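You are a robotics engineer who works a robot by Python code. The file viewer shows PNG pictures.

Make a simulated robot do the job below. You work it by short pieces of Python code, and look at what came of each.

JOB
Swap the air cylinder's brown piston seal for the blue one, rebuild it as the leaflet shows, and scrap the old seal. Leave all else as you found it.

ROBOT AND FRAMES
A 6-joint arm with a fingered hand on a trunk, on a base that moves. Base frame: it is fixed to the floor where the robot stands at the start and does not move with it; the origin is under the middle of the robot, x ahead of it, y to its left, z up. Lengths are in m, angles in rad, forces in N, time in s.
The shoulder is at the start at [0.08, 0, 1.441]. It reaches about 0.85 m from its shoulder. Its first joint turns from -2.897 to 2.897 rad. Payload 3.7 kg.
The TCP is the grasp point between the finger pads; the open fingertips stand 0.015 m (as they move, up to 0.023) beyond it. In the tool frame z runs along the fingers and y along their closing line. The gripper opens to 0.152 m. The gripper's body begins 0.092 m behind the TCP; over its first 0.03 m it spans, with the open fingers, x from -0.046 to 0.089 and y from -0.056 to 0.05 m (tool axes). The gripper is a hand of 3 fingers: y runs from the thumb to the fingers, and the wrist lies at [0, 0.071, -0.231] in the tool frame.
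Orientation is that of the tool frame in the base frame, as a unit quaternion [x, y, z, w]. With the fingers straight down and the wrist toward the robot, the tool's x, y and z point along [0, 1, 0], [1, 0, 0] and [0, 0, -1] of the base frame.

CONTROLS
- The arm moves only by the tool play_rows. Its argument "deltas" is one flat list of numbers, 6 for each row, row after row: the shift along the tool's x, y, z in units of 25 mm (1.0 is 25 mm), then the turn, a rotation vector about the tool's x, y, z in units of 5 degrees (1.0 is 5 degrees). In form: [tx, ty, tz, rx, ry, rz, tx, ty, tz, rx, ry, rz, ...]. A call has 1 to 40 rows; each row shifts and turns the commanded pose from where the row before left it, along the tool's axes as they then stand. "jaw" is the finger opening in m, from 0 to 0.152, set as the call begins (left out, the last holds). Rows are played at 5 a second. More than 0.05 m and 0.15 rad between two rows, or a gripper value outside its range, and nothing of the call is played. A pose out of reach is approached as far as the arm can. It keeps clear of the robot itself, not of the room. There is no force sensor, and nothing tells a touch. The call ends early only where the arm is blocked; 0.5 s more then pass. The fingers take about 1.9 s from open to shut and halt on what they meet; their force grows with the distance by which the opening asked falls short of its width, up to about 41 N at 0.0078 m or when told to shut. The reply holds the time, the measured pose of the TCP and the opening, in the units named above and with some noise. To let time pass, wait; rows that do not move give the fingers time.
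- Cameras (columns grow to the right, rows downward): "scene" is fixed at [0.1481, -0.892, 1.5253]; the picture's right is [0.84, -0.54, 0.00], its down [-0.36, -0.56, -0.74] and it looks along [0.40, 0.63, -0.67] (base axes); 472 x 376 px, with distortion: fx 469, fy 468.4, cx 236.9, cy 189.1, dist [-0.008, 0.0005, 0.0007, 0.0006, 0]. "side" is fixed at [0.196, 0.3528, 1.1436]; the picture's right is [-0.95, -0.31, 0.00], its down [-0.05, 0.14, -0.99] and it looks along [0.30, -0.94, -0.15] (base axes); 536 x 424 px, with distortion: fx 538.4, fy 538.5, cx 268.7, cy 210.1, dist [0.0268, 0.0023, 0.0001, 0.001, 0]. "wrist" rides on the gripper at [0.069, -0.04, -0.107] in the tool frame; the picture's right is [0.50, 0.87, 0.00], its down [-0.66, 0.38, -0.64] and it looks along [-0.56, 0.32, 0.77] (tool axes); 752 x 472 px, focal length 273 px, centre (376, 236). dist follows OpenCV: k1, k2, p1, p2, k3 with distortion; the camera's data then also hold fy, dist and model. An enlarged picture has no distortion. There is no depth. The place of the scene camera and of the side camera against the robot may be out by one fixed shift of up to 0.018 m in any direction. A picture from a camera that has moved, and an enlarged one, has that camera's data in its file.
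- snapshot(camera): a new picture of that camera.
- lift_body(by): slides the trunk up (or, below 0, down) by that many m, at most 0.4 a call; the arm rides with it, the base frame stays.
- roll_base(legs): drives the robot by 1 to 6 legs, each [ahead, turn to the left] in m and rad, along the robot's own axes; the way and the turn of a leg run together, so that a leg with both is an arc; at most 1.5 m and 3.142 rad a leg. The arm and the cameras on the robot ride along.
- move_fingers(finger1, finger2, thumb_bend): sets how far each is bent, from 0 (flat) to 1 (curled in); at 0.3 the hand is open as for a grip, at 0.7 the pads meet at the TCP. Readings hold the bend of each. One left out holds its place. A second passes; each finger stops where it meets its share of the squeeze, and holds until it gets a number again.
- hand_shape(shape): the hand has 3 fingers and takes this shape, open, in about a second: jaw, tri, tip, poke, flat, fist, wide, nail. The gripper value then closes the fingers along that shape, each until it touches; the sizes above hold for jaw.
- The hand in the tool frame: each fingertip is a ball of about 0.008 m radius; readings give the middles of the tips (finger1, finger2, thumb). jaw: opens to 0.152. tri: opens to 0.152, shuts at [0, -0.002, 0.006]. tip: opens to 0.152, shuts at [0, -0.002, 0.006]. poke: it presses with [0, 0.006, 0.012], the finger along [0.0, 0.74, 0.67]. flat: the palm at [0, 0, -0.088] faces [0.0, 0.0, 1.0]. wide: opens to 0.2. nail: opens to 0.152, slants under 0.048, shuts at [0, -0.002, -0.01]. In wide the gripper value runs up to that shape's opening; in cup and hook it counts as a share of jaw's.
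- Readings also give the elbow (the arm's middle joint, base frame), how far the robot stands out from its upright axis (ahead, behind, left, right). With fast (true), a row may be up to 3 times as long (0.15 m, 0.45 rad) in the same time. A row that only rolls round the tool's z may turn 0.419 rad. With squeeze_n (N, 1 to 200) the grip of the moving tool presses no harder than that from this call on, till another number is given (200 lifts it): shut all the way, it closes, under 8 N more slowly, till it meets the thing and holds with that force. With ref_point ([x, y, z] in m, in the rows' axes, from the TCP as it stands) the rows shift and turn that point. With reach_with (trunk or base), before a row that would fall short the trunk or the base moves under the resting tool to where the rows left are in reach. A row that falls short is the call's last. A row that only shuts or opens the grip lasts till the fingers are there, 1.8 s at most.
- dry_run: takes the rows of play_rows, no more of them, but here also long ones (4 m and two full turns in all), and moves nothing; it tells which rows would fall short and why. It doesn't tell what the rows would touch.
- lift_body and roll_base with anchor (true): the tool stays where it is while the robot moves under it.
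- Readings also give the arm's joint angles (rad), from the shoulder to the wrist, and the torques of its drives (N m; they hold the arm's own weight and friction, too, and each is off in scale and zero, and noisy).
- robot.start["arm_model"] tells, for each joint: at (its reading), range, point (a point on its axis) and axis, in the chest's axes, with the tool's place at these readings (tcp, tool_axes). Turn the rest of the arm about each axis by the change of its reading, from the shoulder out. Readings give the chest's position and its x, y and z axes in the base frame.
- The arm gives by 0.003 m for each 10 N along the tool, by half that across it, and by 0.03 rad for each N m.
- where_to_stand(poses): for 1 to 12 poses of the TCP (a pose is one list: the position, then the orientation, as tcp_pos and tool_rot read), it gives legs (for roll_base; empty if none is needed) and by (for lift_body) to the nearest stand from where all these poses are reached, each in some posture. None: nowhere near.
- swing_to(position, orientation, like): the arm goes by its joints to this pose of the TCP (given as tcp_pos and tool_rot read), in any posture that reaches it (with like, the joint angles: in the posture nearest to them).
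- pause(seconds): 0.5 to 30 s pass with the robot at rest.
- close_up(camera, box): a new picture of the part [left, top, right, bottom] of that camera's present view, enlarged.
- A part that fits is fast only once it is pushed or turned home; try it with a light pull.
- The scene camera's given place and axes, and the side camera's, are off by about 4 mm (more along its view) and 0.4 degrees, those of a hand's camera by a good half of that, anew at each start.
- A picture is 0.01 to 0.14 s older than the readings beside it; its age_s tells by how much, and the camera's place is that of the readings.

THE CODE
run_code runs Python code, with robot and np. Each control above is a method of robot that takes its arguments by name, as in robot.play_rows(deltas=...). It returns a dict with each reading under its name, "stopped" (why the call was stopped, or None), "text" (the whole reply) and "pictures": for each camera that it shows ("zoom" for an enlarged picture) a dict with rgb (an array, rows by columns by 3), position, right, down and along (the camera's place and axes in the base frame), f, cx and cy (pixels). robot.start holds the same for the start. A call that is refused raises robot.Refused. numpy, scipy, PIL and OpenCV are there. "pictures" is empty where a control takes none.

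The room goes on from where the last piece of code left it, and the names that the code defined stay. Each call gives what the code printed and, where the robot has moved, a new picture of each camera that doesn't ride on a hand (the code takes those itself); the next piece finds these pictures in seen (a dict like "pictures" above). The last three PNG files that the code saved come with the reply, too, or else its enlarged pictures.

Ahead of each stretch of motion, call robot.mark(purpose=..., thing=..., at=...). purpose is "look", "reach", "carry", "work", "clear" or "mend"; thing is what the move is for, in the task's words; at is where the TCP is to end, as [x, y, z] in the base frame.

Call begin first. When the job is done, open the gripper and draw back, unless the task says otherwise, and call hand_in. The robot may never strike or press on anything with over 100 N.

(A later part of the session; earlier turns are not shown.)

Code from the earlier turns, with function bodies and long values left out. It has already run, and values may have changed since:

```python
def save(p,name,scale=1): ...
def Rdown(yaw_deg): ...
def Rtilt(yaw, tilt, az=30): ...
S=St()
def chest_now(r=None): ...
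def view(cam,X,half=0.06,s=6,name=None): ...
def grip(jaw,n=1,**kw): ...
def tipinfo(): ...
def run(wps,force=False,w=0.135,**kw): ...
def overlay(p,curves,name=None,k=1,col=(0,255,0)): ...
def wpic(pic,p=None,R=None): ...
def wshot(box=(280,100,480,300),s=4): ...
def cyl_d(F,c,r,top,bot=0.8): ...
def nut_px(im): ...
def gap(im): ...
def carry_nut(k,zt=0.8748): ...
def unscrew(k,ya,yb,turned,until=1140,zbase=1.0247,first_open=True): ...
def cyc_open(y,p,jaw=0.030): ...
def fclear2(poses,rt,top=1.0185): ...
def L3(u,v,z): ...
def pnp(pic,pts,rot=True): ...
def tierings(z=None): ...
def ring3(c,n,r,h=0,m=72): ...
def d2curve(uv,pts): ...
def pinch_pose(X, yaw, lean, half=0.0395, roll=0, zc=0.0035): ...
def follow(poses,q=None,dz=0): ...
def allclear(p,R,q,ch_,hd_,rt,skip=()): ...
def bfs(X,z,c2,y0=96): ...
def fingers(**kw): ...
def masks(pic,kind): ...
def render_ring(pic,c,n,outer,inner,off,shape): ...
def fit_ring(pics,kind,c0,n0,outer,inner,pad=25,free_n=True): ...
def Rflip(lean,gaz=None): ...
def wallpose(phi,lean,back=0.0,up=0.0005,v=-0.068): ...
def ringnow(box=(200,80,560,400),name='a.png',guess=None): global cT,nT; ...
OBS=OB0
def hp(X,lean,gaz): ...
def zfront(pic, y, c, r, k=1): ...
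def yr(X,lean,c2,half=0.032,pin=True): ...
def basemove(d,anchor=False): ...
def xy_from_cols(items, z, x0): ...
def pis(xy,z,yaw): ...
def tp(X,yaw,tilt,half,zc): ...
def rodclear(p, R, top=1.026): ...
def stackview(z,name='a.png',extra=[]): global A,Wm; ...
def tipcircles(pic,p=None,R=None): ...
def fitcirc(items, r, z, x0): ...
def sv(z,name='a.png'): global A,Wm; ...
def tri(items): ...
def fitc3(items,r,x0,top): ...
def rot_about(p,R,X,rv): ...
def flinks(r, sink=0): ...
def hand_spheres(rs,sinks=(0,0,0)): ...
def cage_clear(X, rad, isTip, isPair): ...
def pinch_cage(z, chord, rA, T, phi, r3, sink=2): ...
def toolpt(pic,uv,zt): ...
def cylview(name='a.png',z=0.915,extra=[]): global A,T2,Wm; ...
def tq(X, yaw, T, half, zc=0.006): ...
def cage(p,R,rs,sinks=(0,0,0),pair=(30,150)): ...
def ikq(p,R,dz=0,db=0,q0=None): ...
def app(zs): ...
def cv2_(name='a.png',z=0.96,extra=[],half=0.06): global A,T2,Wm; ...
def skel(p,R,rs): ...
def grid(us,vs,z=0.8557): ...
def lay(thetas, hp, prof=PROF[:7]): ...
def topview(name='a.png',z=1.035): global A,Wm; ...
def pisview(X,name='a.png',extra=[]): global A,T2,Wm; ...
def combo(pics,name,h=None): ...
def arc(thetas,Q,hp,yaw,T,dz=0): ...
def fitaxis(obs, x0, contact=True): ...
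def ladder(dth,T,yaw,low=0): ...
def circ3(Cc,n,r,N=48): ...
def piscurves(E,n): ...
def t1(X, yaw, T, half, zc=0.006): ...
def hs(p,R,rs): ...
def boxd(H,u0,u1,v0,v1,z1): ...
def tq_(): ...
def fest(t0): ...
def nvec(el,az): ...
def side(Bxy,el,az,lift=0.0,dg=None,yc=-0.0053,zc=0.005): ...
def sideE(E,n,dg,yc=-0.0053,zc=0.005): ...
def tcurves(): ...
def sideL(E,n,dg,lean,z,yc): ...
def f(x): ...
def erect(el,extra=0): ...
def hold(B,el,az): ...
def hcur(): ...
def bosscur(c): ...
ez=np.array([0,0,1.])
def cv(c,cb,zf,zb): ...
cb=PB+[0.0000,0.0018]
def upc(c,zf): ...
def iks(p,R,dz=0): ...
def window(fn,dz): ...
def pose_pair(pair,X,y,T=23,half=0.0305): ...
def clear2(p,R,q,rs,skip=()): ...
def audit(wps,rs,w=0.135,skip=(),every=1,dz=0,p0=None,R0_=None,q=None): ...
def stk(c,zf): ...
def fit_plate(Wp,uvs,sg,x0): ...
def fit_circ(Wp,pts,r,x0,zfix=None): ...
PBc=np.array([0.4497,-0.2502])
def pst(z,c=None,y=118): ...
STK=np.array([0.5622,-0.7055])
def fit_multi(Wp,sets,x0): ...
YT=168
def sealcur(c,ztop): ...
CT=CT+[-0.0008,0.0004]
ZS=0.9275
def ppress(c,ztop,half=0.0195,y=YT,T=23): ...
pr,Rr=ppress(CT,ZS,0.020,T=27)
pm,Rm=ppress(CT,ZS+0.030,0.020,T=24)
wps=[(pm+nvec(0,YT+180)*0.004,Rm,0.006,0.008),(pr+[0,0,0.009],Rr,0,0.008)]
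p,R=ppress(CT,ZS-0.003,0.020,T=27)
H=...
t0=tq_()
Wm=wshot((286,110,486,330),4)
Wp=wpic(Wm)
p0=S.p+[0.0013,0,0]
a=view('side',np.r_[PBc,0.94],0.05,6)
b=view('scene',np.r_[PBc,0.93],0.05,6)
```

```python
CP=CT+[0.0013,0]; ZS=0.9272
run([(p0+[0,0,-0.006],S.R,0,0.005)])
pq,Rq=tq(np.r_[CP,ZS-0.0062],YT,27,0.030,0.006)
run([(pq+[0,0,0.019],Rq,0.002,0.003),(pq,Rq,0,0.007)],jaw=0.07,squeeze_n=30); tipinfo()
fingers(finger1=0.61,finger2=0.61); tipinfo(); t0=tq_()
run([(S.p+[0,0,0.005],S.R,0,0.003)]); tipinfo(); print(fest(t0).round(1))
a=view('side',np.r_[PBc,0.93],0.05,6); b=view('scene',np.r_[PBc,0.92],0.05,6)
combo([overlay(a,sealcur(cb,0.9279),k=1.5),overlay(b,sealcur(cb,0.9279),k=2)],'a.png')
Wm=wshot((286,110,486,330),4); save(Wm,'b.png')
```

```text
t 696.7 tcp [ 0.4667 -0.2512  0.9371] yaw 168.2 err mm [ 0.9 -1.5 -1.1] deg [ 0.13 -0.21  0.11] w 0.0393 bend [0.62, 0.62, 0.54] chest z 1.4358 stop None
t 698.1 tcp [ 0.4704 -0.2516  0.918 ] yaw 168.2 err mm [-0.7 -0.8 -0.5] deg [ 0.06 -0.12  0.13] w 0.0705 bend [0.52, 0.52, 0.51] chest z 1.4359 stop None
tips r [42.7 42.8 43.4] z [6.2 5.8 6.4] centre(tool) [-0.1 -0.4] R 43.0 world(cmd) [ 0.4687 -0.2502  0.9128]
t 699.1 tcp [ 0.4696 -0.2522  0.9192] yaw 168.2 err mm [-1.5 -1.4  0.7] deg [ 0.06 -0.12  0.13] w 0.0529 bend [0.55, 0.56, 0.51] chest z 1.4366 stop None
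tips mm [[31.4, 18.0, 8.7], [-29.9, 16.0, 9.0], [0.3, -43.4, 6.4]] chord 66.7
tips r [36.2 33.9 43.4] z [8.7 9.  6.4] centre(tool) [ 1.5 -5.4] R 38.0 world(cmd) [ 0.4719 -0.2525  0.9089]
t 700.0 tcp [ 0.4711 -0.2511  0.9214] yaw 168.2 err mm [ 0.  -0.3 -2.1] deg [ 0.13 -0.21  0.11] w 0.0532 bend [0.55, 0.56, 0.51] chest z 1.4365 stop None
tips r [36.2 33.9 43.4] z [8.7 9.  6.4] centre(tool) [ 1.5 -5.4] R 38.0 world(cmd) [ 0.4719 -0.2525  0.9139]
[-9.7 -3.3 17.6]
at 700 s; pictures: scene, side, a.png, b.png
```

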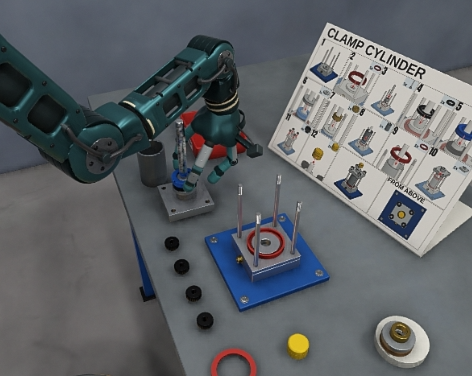

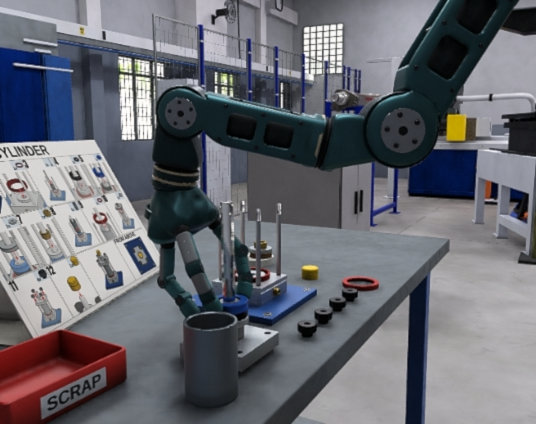

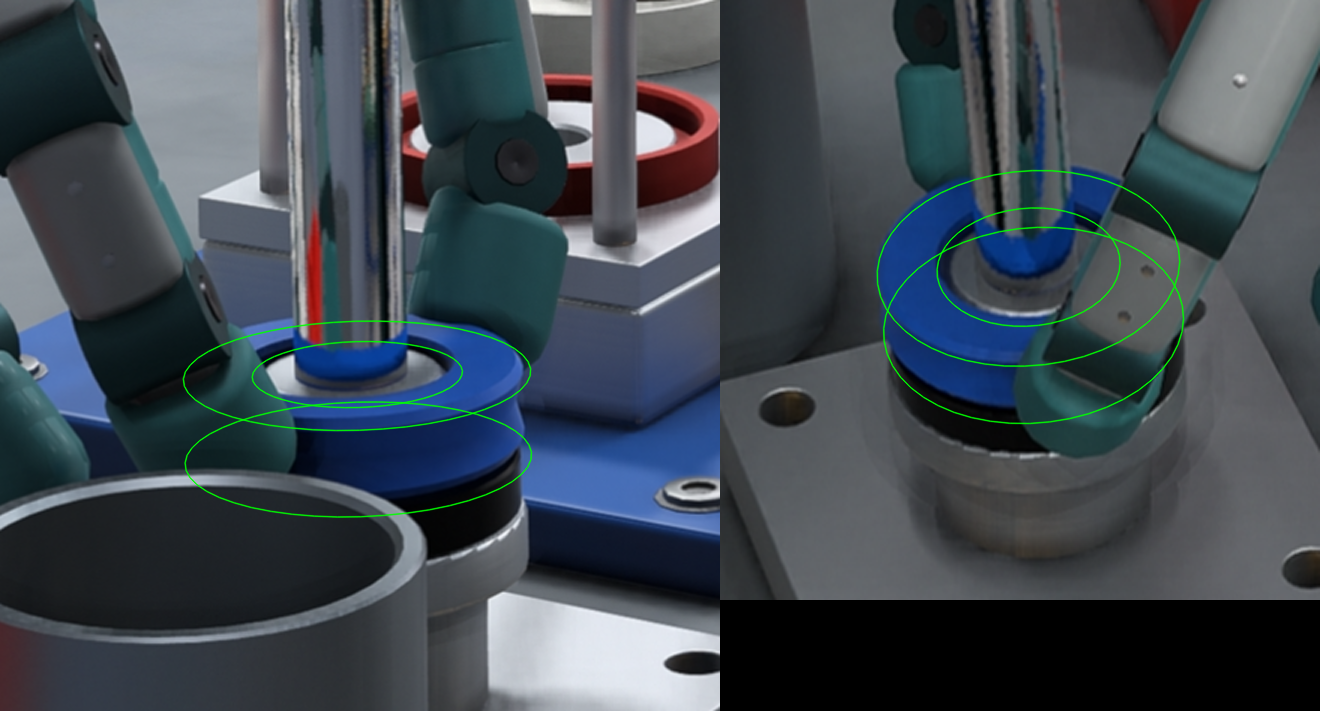

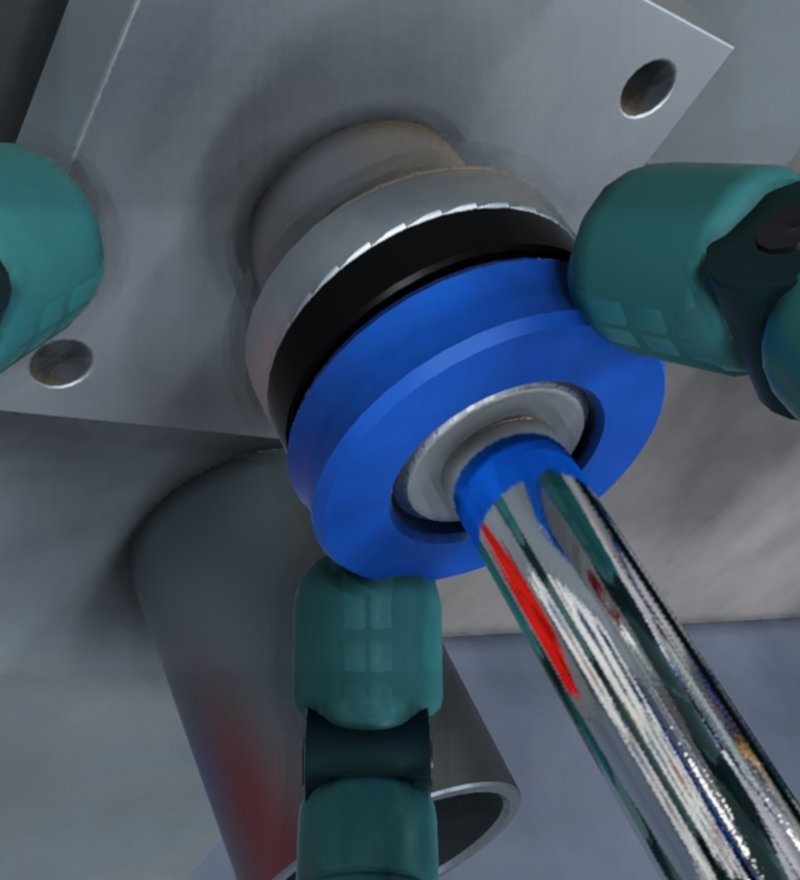

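```python
run([(S.p+[-0.0005,0,-0.005],S.R,0,0.004)])
robot.mark(purpose='clear',thing='blue piston seal',at=(S.p+[0.04,0,0.05]).tolist())
grip(0.07,n=2)
ch,hd=chest_now()
print([ (z,window(lambda y:(np.r_[STK,z],Rdown(y)),0)) for z in (0.892,0.93,1.07)],window(lambda y:(np.r_[CT,1.08],Rdown(y)),0))
a=view('side',np.r_[PBc,0.93],0.05,6); b=view('scene',np.r_[STK,0.89],0.045,6)
combo([overlay(a,sealcur(cb,0.9279),k=1.5),overlay(b,[circ3(np.r_[STK,z],ez,r) for z,r in ((0.8916,0.024),(0.9046,0.0137),(0.9046,0.009))],k=2)],'a.png')
```

```text
t 700.6 tcp [ 0.4717 -0.2528  0.9195] yaw 168.2 err mm [ 1.1 -2.   1. ] deg [ 0.13 -0.21  0.11] w 0.0532 bend [0.55, 0.56, 0.51] chest z 1.4367 stop None
t 701.5 tcp [ 0.4689 -0.2509  0.9181] yaw 168.2 err mm [-1.7 -0.1 -0.4] deg [ 0.22 -0.14  0.09] w 0.061 bend [0.53, 0.54, 0.49] chest z 1.4357 stop None
[(0.892, (95, 140)), (0.93, (75, 140)), (1.07, (30, 135))] (150, 190)
at 702 s; pictures: scene, side, a.png
```

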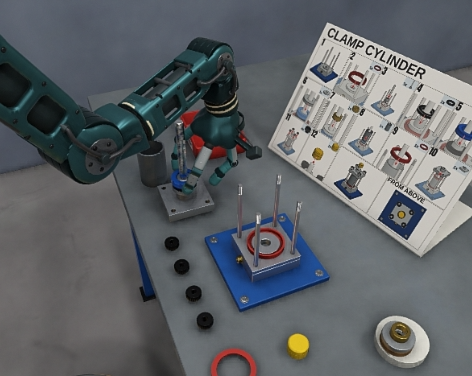

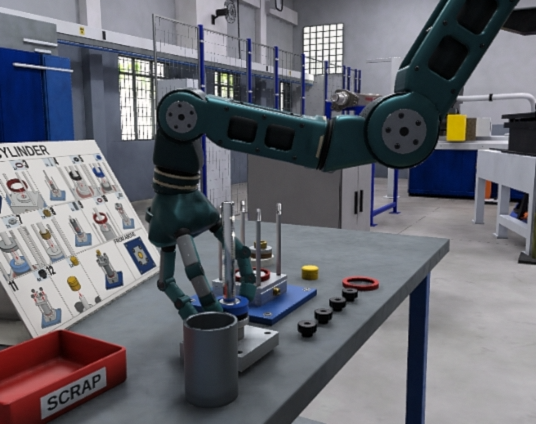

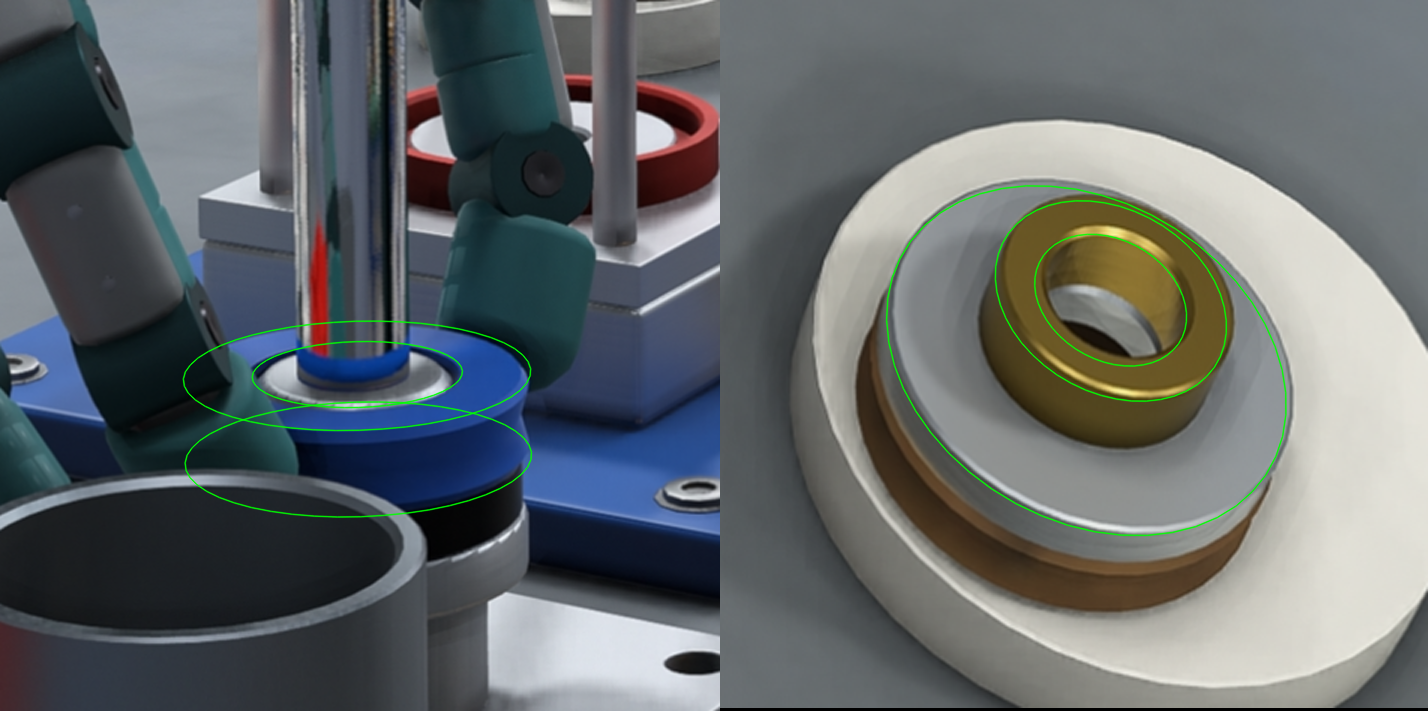

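```python
Wm=wshot((286,110,486,330),4); save(Wm,'b.png'); tipinfo()
STK=np.array([0.5630,-0.7052]); YW=126
p1=S.p+nvec(0,YT+180)*0.02+[0,0,0.035]
wps=[(p1,S.R,0.02,0.015),(np.array([0.535,-0.29,1.05]),Rtilt(160,12,270),0.04,0.03),(np.array([0.56,-0.44,1.08]),Rdown(142),0.05,0.045),(np.array([0.565,-0.64,1.06]),Rdown(128),0.05,0.045),(np.r_[STK,0.96],Rdown(YW),0.02,0.03),(np.r_[STK,0.918],Rdown(YW),0,0.02)]
Q=audit(wps,(42,42,45))
```

```text
tips r [38.6 37.3 47.8] z [ 9.4 10.1  6.5] centre(tool) [ 0.7 -6.3] R 41.5 world(cmd) [ 0.4721 -0.2518  0.9079]
20 rows pis6 pis16 rod25 rod31 rod41 rod54 cyl43 cyl33 cyl39 cyl41 cyl37 cyl40 cyl60 cyl85 cyl100 stac84 stac60 stac38 stac20 stac10
q range [-0.62  0.43  0.    0.95 -0.39 -1.81 -2.74] [ 0.23  0.63  0.    1.85 -0.11 -0.94 -2.64] max step 0.12
at 702 s; pictures: b.png
```

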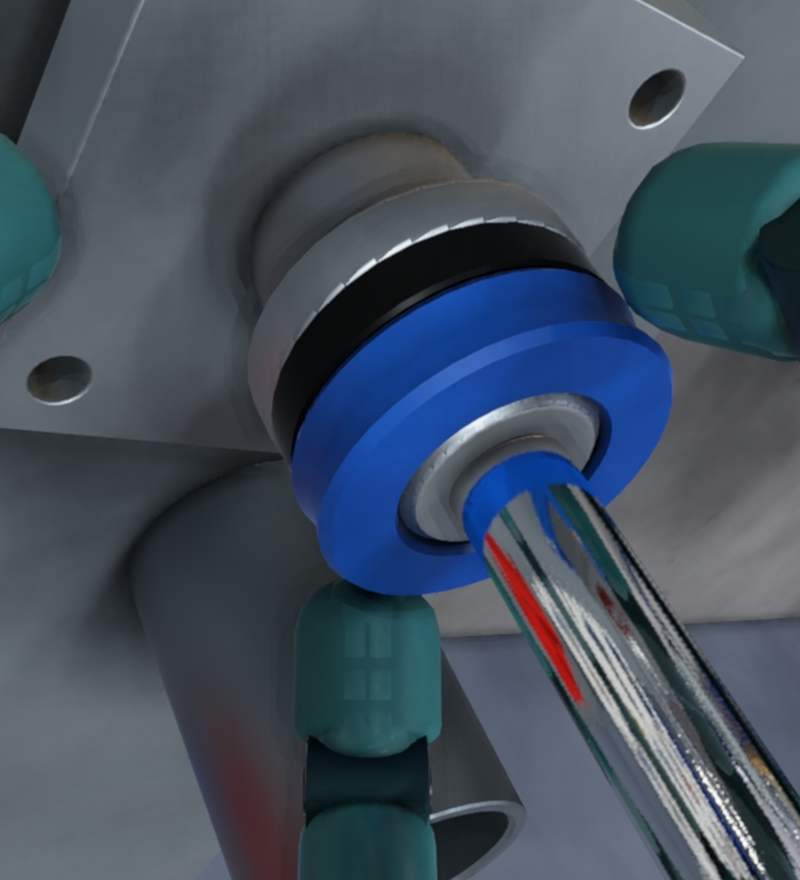

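```python
robot.mark(purpose='reach',thing='washer with spacer',at=[STK[0],STK[1],0.892])
wps=[(S.p+nvec(0,YT+180)*0.012+[0,0,0.006],S.R,0.004,0.005)]+wps
run(wps,jaw=0.078); tipinfo()
Wm=wshot((276,80,476,300),4); Wp=wpic(Wm)
def wcur(c,zt): return [circ3(np.r_[c,zt+h],ez,r) for h,r in ((0,0.024),(-0.008,0.024),(0.013,0.0137),(0.013,0.009),(-0.0202,0.0243))]
overlay(Wp,wcur(STK,0.8916),'b.png')
a=view('side',np.r_[STK,0.9],0.06,6); b=view('side',np.r_[PBc,0.93],0.05,6)
combo([overlay(a,wcur(STK,0.8916),k=2),overlay(b,sealcur(cb,0.9279),k=1.4)],'a.png')
```

```text
t 706.4 tcp [ 0.5635 -0.7046  0.9145] yaw 126.3 err mm [ 0.5  0.6 -3.5] deg [ 0.32 -0.26  0.25] w 0.0788 bend [0.49, 0.49, 0.49] chest z 1.4358 stop None
tips r [47.6 48.1 47.8] z [6.3 6.8 6.5] centre(tool) [-0.3  0. ] R 47.8 world(cmd) [ 0.5632 -0.705   0.9115]
at 706 s; pictures: scene, side, b.png, a.png
```

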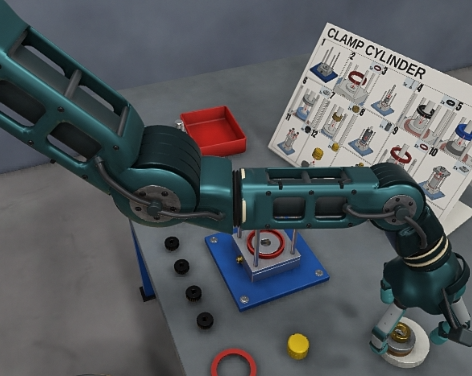

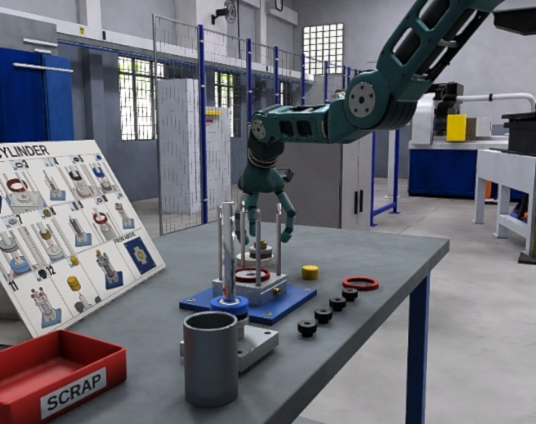

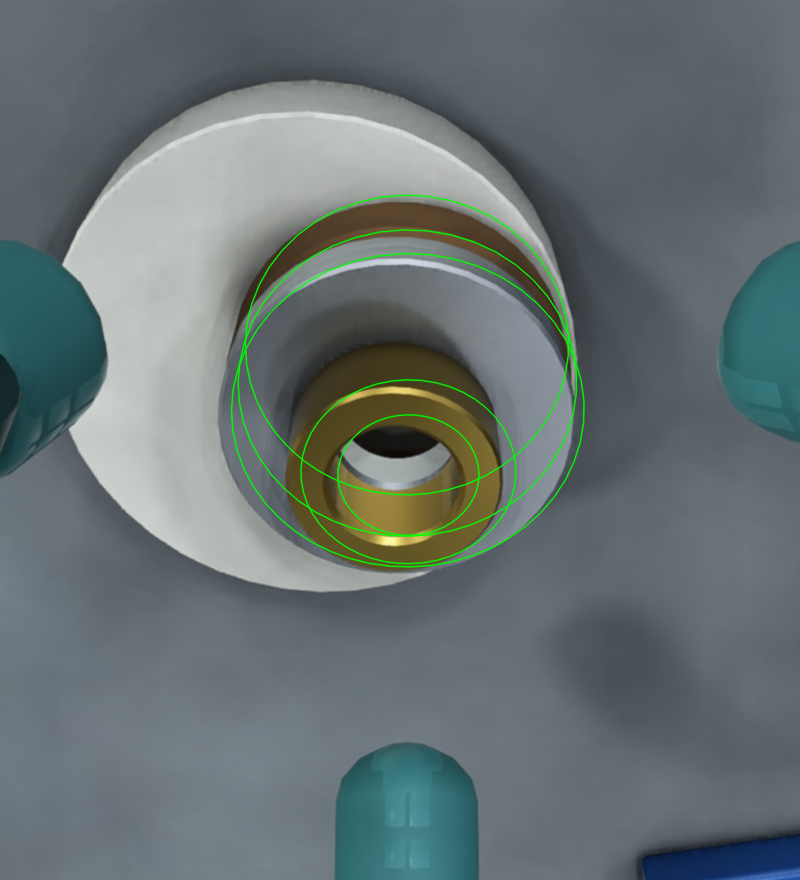

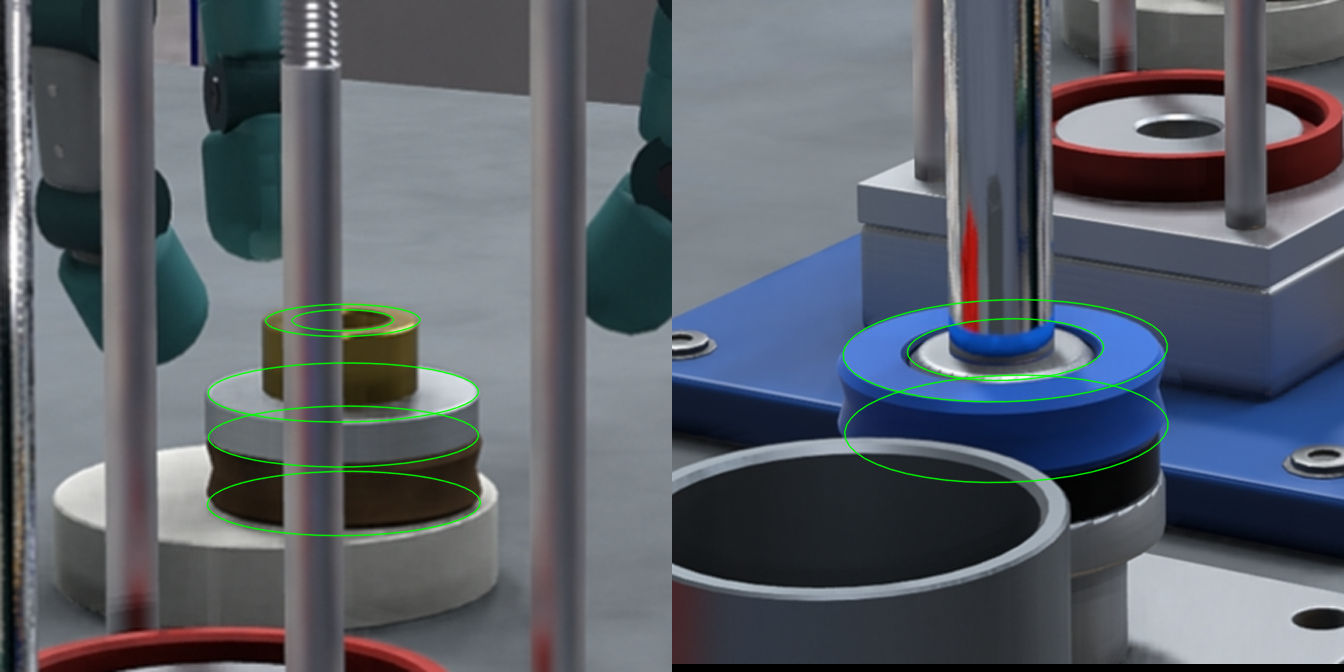

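```python
x=fit_circ(Wp,[(219,412),(398,259),(577,415),(265,307),(530,305),(250,500),(545,503),(300,549)],0.0242,[563,-705,892],zfix=0.918-0.0145-0.0132+0.0)
STK=x[:2]/1000
run([(np.r_[STK,0.905],Rdown(YW),0.004,0.008),(np.r_[STK,0.8912],Rdown(YW),0,0.007)],jaw=0.062); tipinfo()
Wm=wshot((276,100,476,320),4); Wp=wpic(Wm); overlay(Wp,wcur(STK,S.p[2]-0.001),'b.png')
a=view('side',np.r_[STK,0.9],0.06,6); overlay(a,[],'a.png',k=2)
```

```text
circle [ 564.7 -704.6  892. ] [2.7 1.7 3.9 2.7 4.4 1.3 3.1 5.4]
t 707.7 tcp [ 0.5651 -0.7032  0.8882] yaw 126.3 err mm [ 0.4  1.4 -3. ] deg [ 0.36 -0.37  0.25] w 0.0609 bend [0.54, 0.54, 0.54] chest z 1.4358 stop None
tips r [38.4 38.  38.9] z [5.3 5.8 6.6] centre(tool) [ 0.2 -0.4] R 38.5 world(cmd) [ 0.5648 -0.7051  0.8853]
at 708 s; pictures: scene, side, b.png, a.png
```

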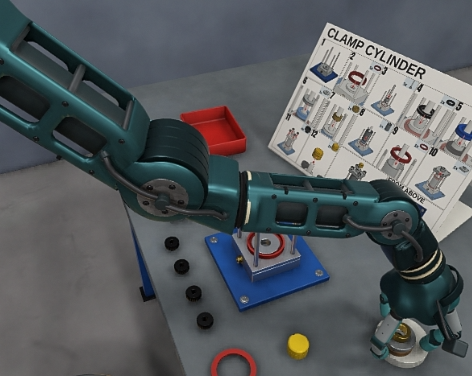

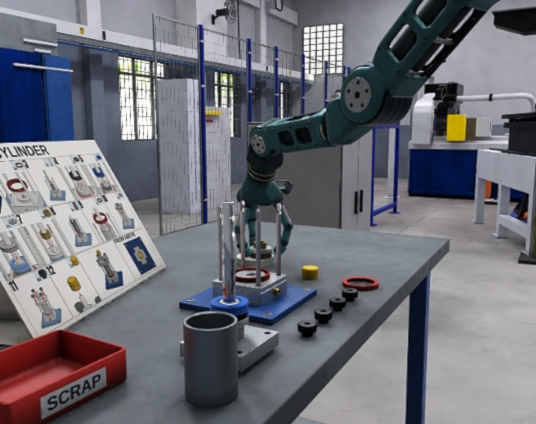

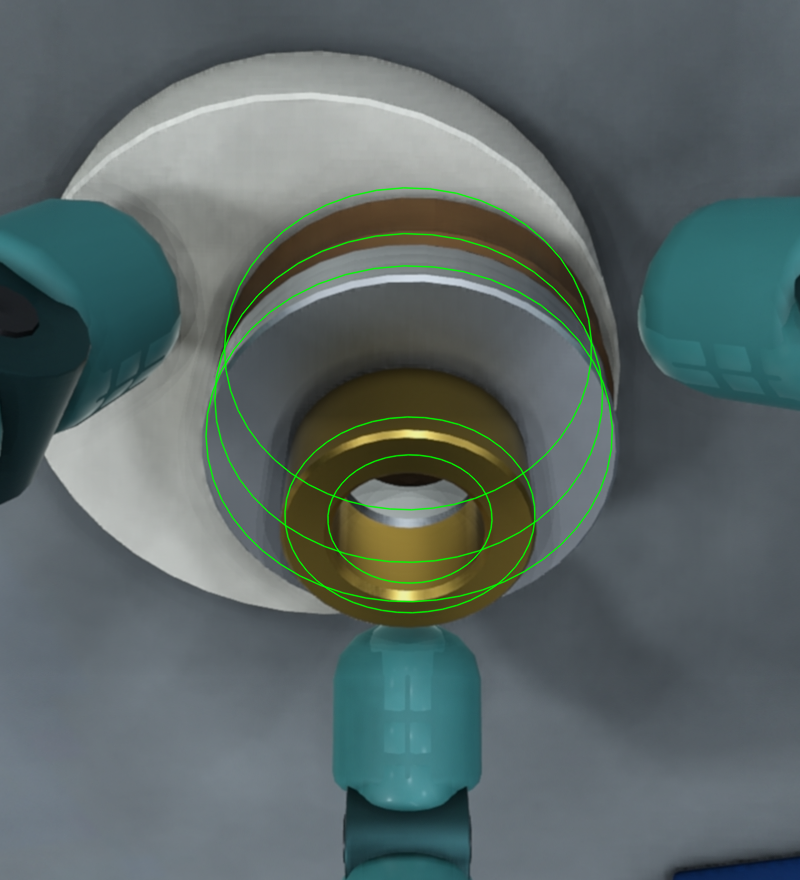

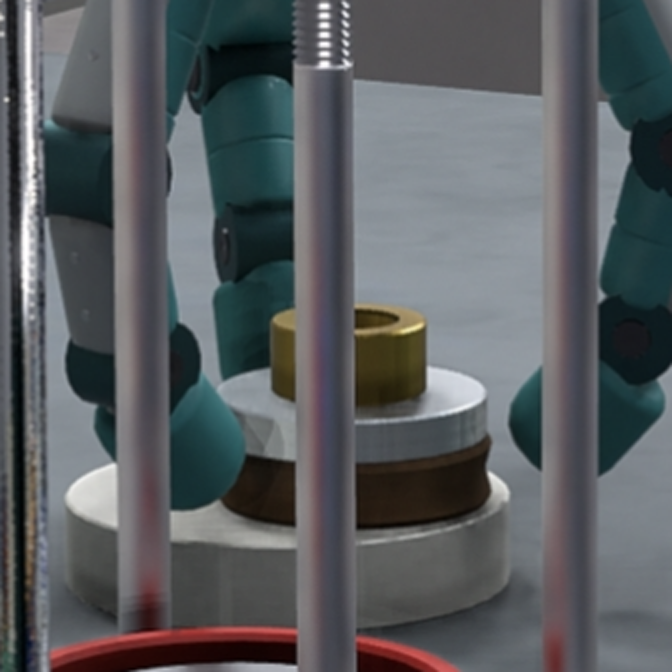

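```python
grip(0.041,n=2,squeeze_n=10); tipinfo()
robot.mark(purpose='carry',thing='washer with spacer',at=[CT[0],CT[1],0.967])
if S.r['gripper_width']>0.044: run([(S.p+[0,0,0.012],S.R,0,0.005)]); tipinfo()
Wm=wshot((276,100,476,320),4); Wp=wpic(Wm); overlay(Wp,wcur(STK,S.p[2]-0.001),'b.png')
a=view('side',np.r_[STK,0.9],0.06,6); overlay(a,[],'a.png',k=2)
```

```text
t 709.2 tcp [ 0.5646 -0.7033  0.8883] yaw 126.3 err mm [-0.1  1.3 -2.9] deg [ 0.32 -0.26  0.25] w 0.0467 bend [0.59, 0.59, 0.58] chest z 1.4358 stop None
tips r [30.6 30.1 29.9] z [4.8 4.6 5.8] centre(tool) [0.3 0.3] R 30.2 world(cmd) [ 0.5643 -0.7045  0.8861]
t 710.1 tcp [ 0.5646 -0.7063  0.8985] yaw 126.1 err mm [-0.1 -1.7 -4.7] deg [ 0.11 -0.33  0.11] w 0.0467 bend [0.59, 0.59, 0.58] chest z 1.4358 stop None
tips r [30.6 30.1 29.9] z [4.8 4.6 5.8] centre(tool) [0.3 0.3] R 30.2 world(cmd) [ 0.5643 -0.7045  0.8981]
at 710 s; pictures: scene, side, b.png, a.png
```

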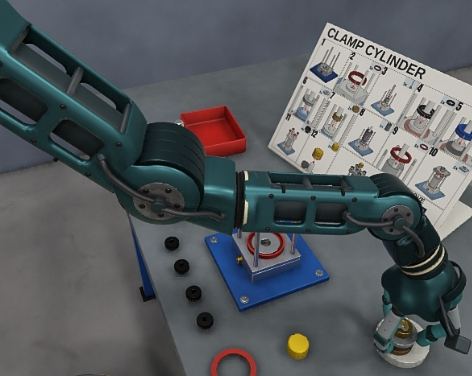

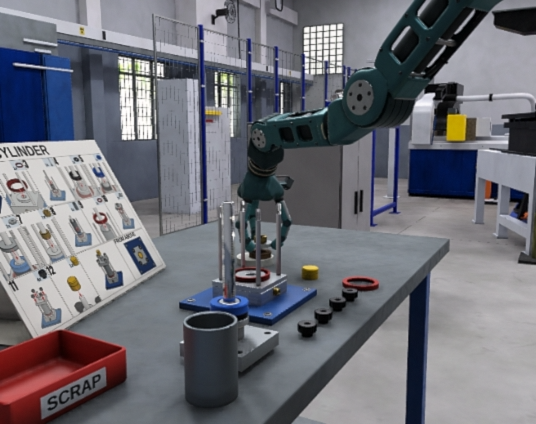

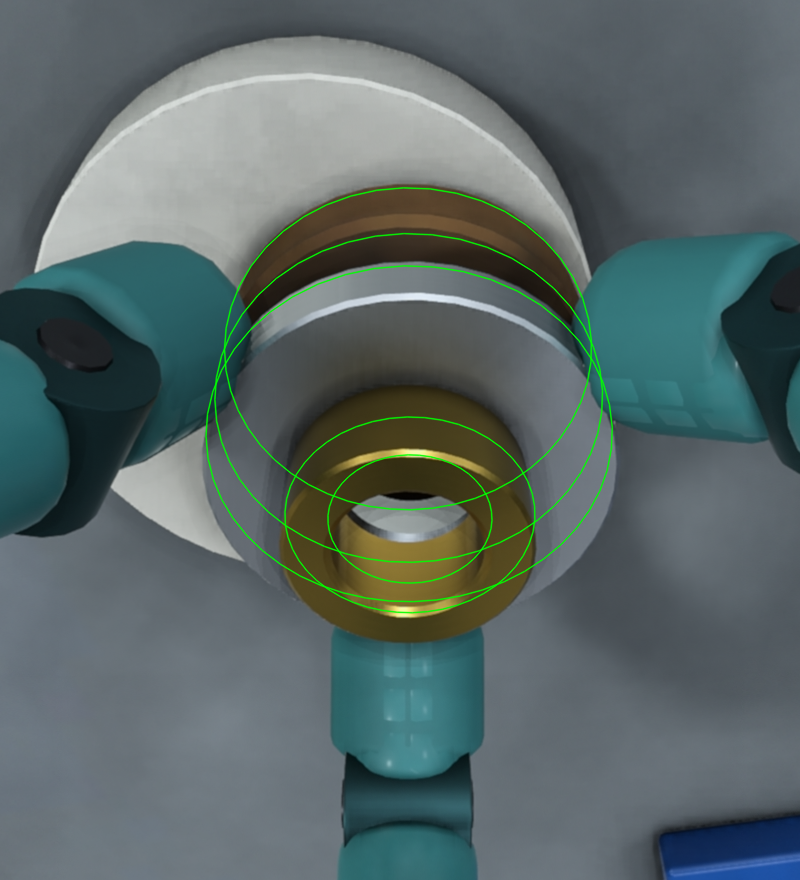

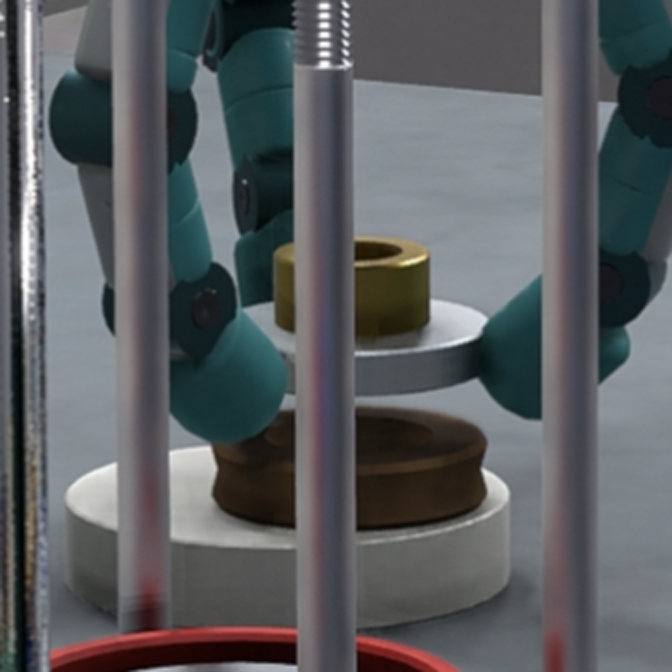

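```python
OBS['stack']=(STK,0.0245,0.884)
C1=PBc+[0.0025,0.0015]
wps=[(np.r_[STK+[0,0.01],1.0],Rdown(127),0.05,0.025),(np.array([0.55,-0.55,1.08]),Rdown(135),0.06,0.03),(np.array([0.475,-0.29,1.088]),Rdown(162),0.03,0.03),(np.r_[C1,1.085],Rdown(YT),0.008,0.015),(np.r_[C1,1.065],Rdown(YT),0,0.008)]
Q=audit(wps,(31,31,31))
run(wps); tipinfo()
Xc=np.r_[PBc,1.06]
a=view('side',Xc,0.045,6); b=view('scene',Xc,0.045,6)
def wc(c,zt): return [circ3(np.r_[c,zt+h],ez,r) for h,r in ((0,0.0242),(-0.008,0.0242),(0.013,0.0137),(0.013,0.009))]
cur=wc(cb,1.0685)+[circ3(np.r_[cb,1.054],ez,0.0065)]
combo([overlay(a,cur,k=1.6),overlay(b,cur,k=2.4)],'a.png')
Wm=wshot((316,140,436,280),6); save(Wm,'b.png')
```

```text
24 rows stac24 stac48 stac72 stac96 cyl106 cyl86 cyl68 cyl53 cyl42 cyl41 cyl45 cyl46 cyl47 cyl48 cyl49 cyl51 rod55 rod32 rod20 rod18 rod19 rod21 rod17 rod14
q range [-0.83  0.28  0.    0.97 -0.46 -1.92 -2.79] [ 0.22  0.63  0.    2.19 -0.27 -0.96 -2.65] max step 0.11
t 715.4 tcp [ 0.4508 -0.2506  1.0629] yaw 168.0 err mm [-1.4 -1.9 -2.1] deg [ 0.14 -0.18 -0.02] w 0.0467 bend [0.59, 0.59, 0.58] chest z 1.4358 stop None
tips r [30.6 30.1 29.9] z [4.8 4.6 5.8] centre(tool) [0.3 0.3] R 30.2 world(cmd) [ 0.4518 -0.2489  1.0599]
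at 715 s; pictures: scene, side, a.png, b.png
```

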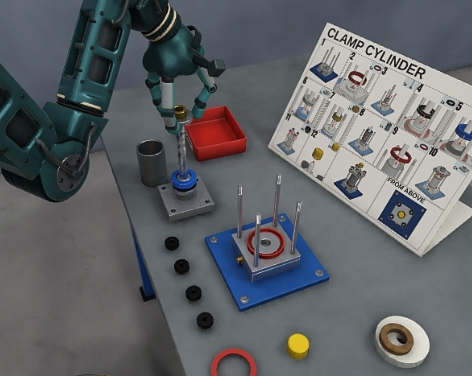

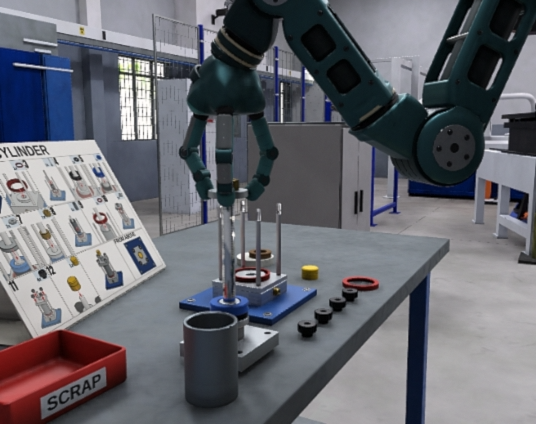

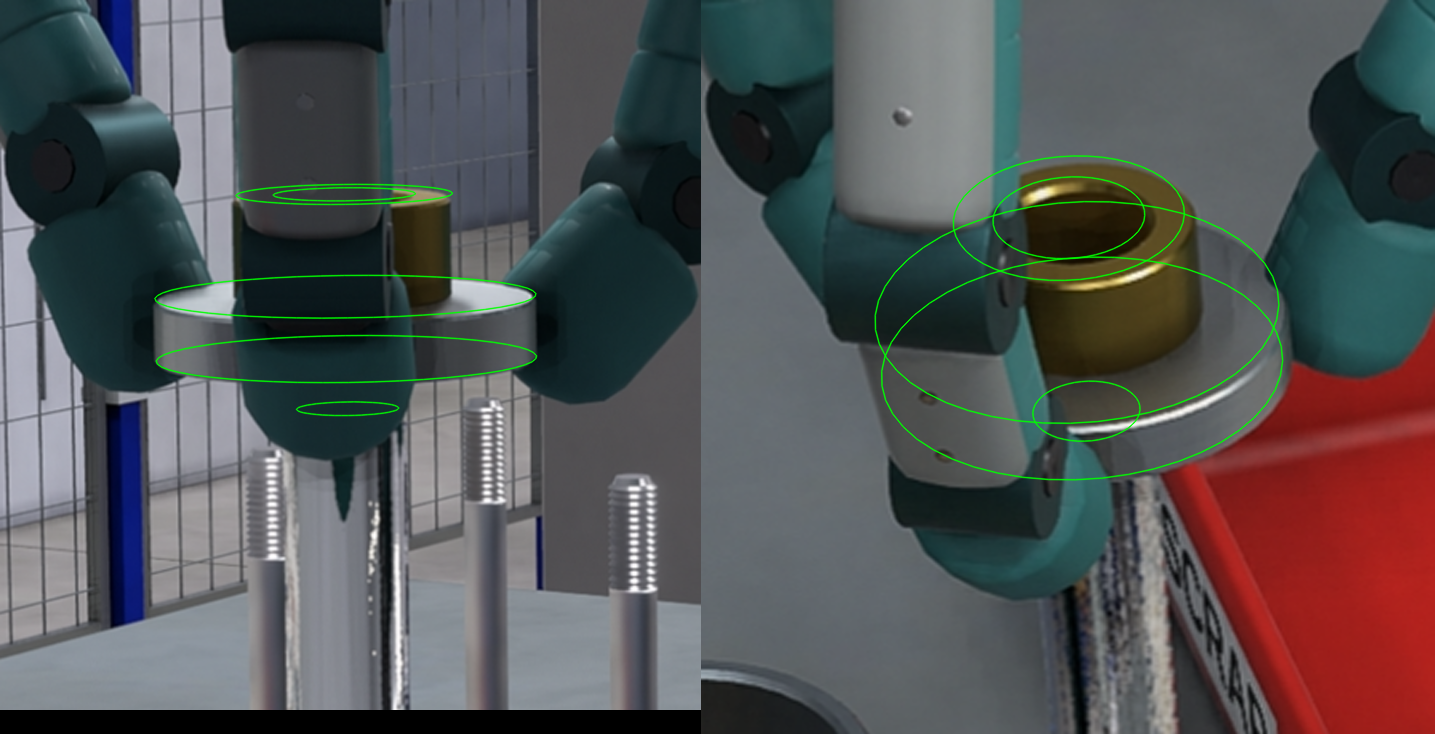

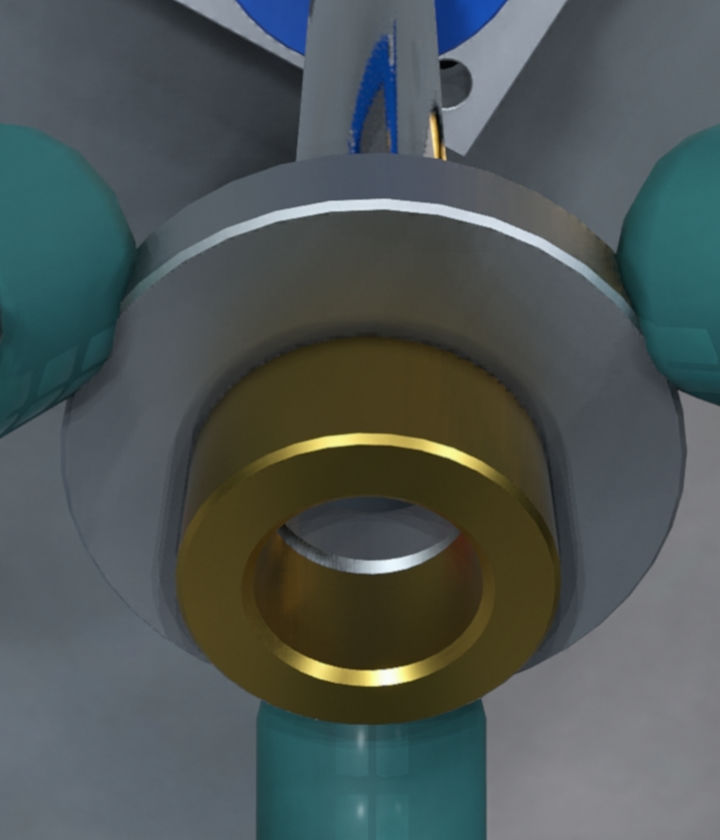

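```python
C1=C1+[-0.0002,0.0016]
run([(np.r_[C1,1.0625],Rdown(YT),0.001,0.003),(np.r_[C1,1.030],Rdown(YT),0,0.004)]); tipinfo()
Xc=np.r_[PBc,1.04]
a=view('side',Xc,0.045,6); b=view('scene',Xc,0.045,6)
cur=wc(cb,1.0335)+[circ3(np.r_[cb,1.054],ez,0.0065)]
combo([overlay(a,cur,k=1.6),overlay(b,cur,k=2.4)],'a.png')
Wm=wshot((316,140,436,300),6); save(Wm,'b.png')
```

```text
t 717.9 tcp [ 0.45   -0.249   1.0284] yaw 168.0 err mm [-2.  -1.9 -1.6] deg [ 0.14 -0.18 -0.02] w 0.0472 bend [0.59, 0.59, 0.58] chest z 1.4358 stop None
tips r [30.6 30.1 29.9] z [4.8 4.6 5.8] centre(tool) [0.3 0.3] R 30.2 world(cmd) [ 0.4516 -0.2473  1.0249]
at 718 s; pictures: scene, side, a.png, b.png
```

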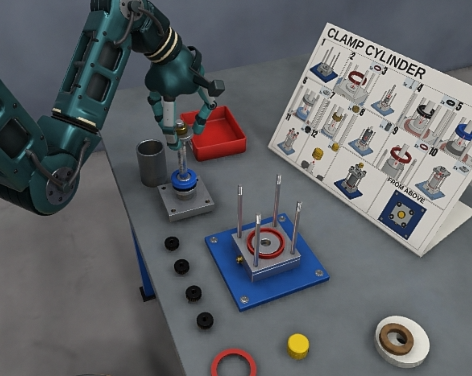

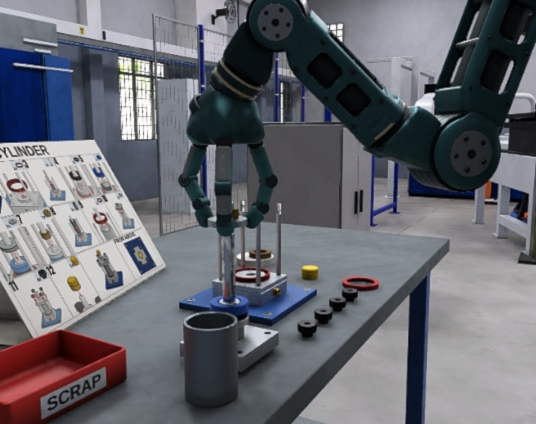

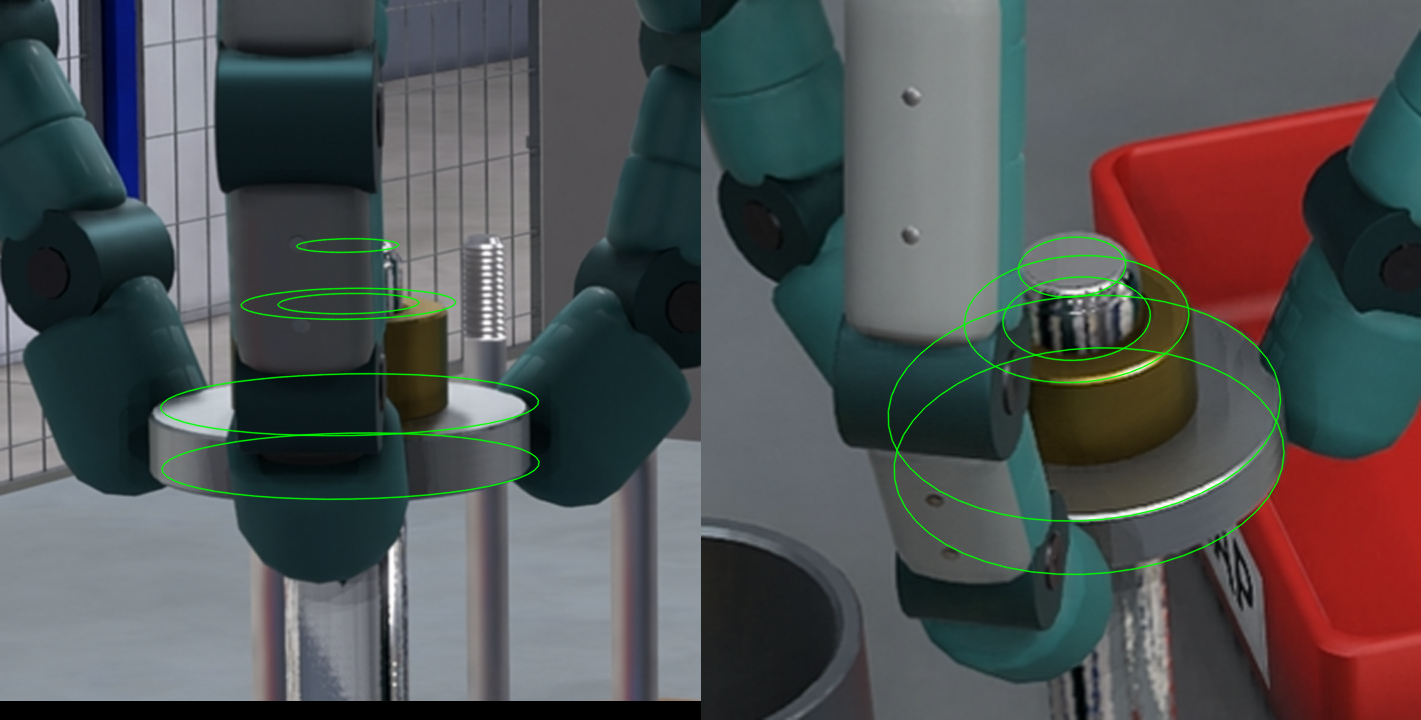

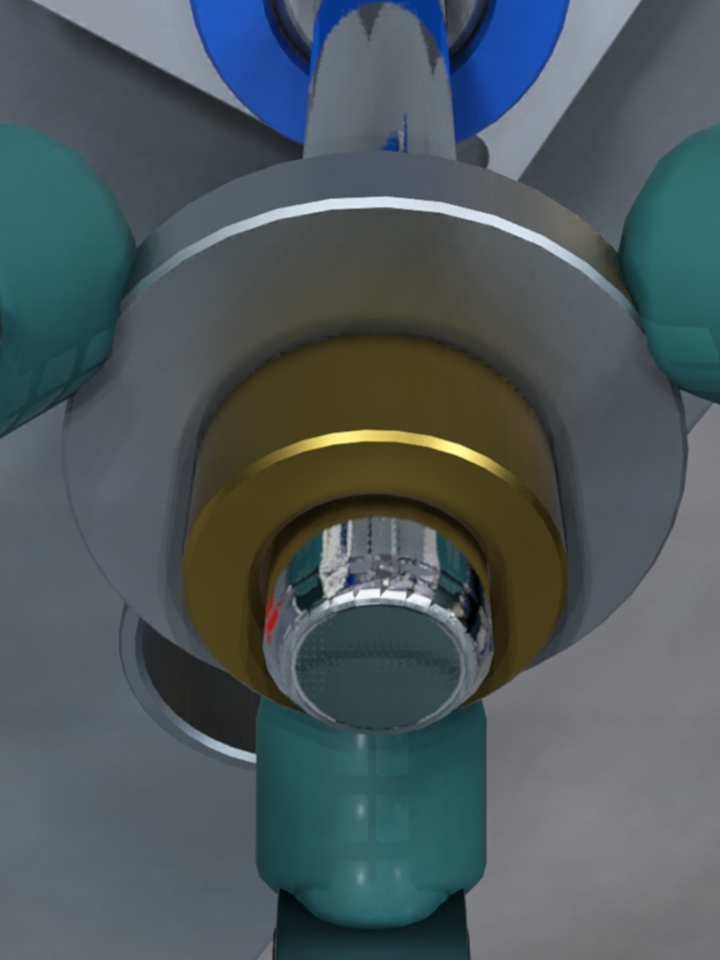

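```python
C2=np.array([0.4512,-0.2474])
run([(np.r_[C2,0.9675],Rdown(YT),0,0.016)])
grip(0.060,n=2); tipinfo()
a0=view('side',np.r_[PBc,0.94],0.04,6)
ZSP=ZS+0.0209
pr,Rr=ppress(CP,ZSP,0.0166,T=27)
OBS['pis']=(CP,0.0245,0.9355); OBS['rod']=(CP,0.008,1.0535)
robot.mark(purpose='work',thing='brass spacer',at=pr.tolist())
pm,Rm=ppress(CP,ZSP+0.014,0.0166,T=22)
wps=[(pm+nvec(0,YT+180)*0.003,Rm,0.004,0.008),(pr+[0,0,0.007],Rr,0,0.008)]
Q=audit(wps,(38,38,38),w=0.1)
print({k:round(v*1000,1) for k,v in clear2(pr-[0,0,0.002],Rr,iks(pr,Rr)[0],(19.2,19.2,38)).items() if v<0.03})
overlay(a0,[circ3(np.r_[cb,0.8995+h],ez,r) for h,r in ((0.0363,0.0242),(0.0493,0.0137))],'a.png',k=2)
```

```text
t 719.2 tcp [ 0.4506 -0.2474  0.9662] yaw 168.0 err mm [-0.6  0.  -1.3] deg [ 0.07 -0.09 -0.02] w 0.0466 bend [0.59, 0.59, 0.58] chest z 1.4358 stop None
t 720.8 tcp [ 0.4507 -0.2469  0.9659] yaw 168.0 err mm [-0.5  0.5 -1.6] deg [ 0.22 -0.27 -0.02] w 0.0612 bend [0.55, 0.54, 0.54] chest z 1.4358 stop None
tips r [38.4 38.4 38.1] z [5.6 5.8 6.6] centre(tool) [-0.   0.2] R 38.3 world(cmd) [ 0.451  -0.2473  0.9615]
6 rows rod5 rod9 rod11 rod16 pis15 pis10
q range [-0.8   0.17  0.    1.54 -0.38 -1.75 -2.64] [-0.64  0.41  0.    1.92 -0.12 -1.57 -2.55] max step 0.1
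{'pis': np.float64(9.2), 'rod': np.float64(0.3)}
at 721 s; pictures: scene, side, a.png
```

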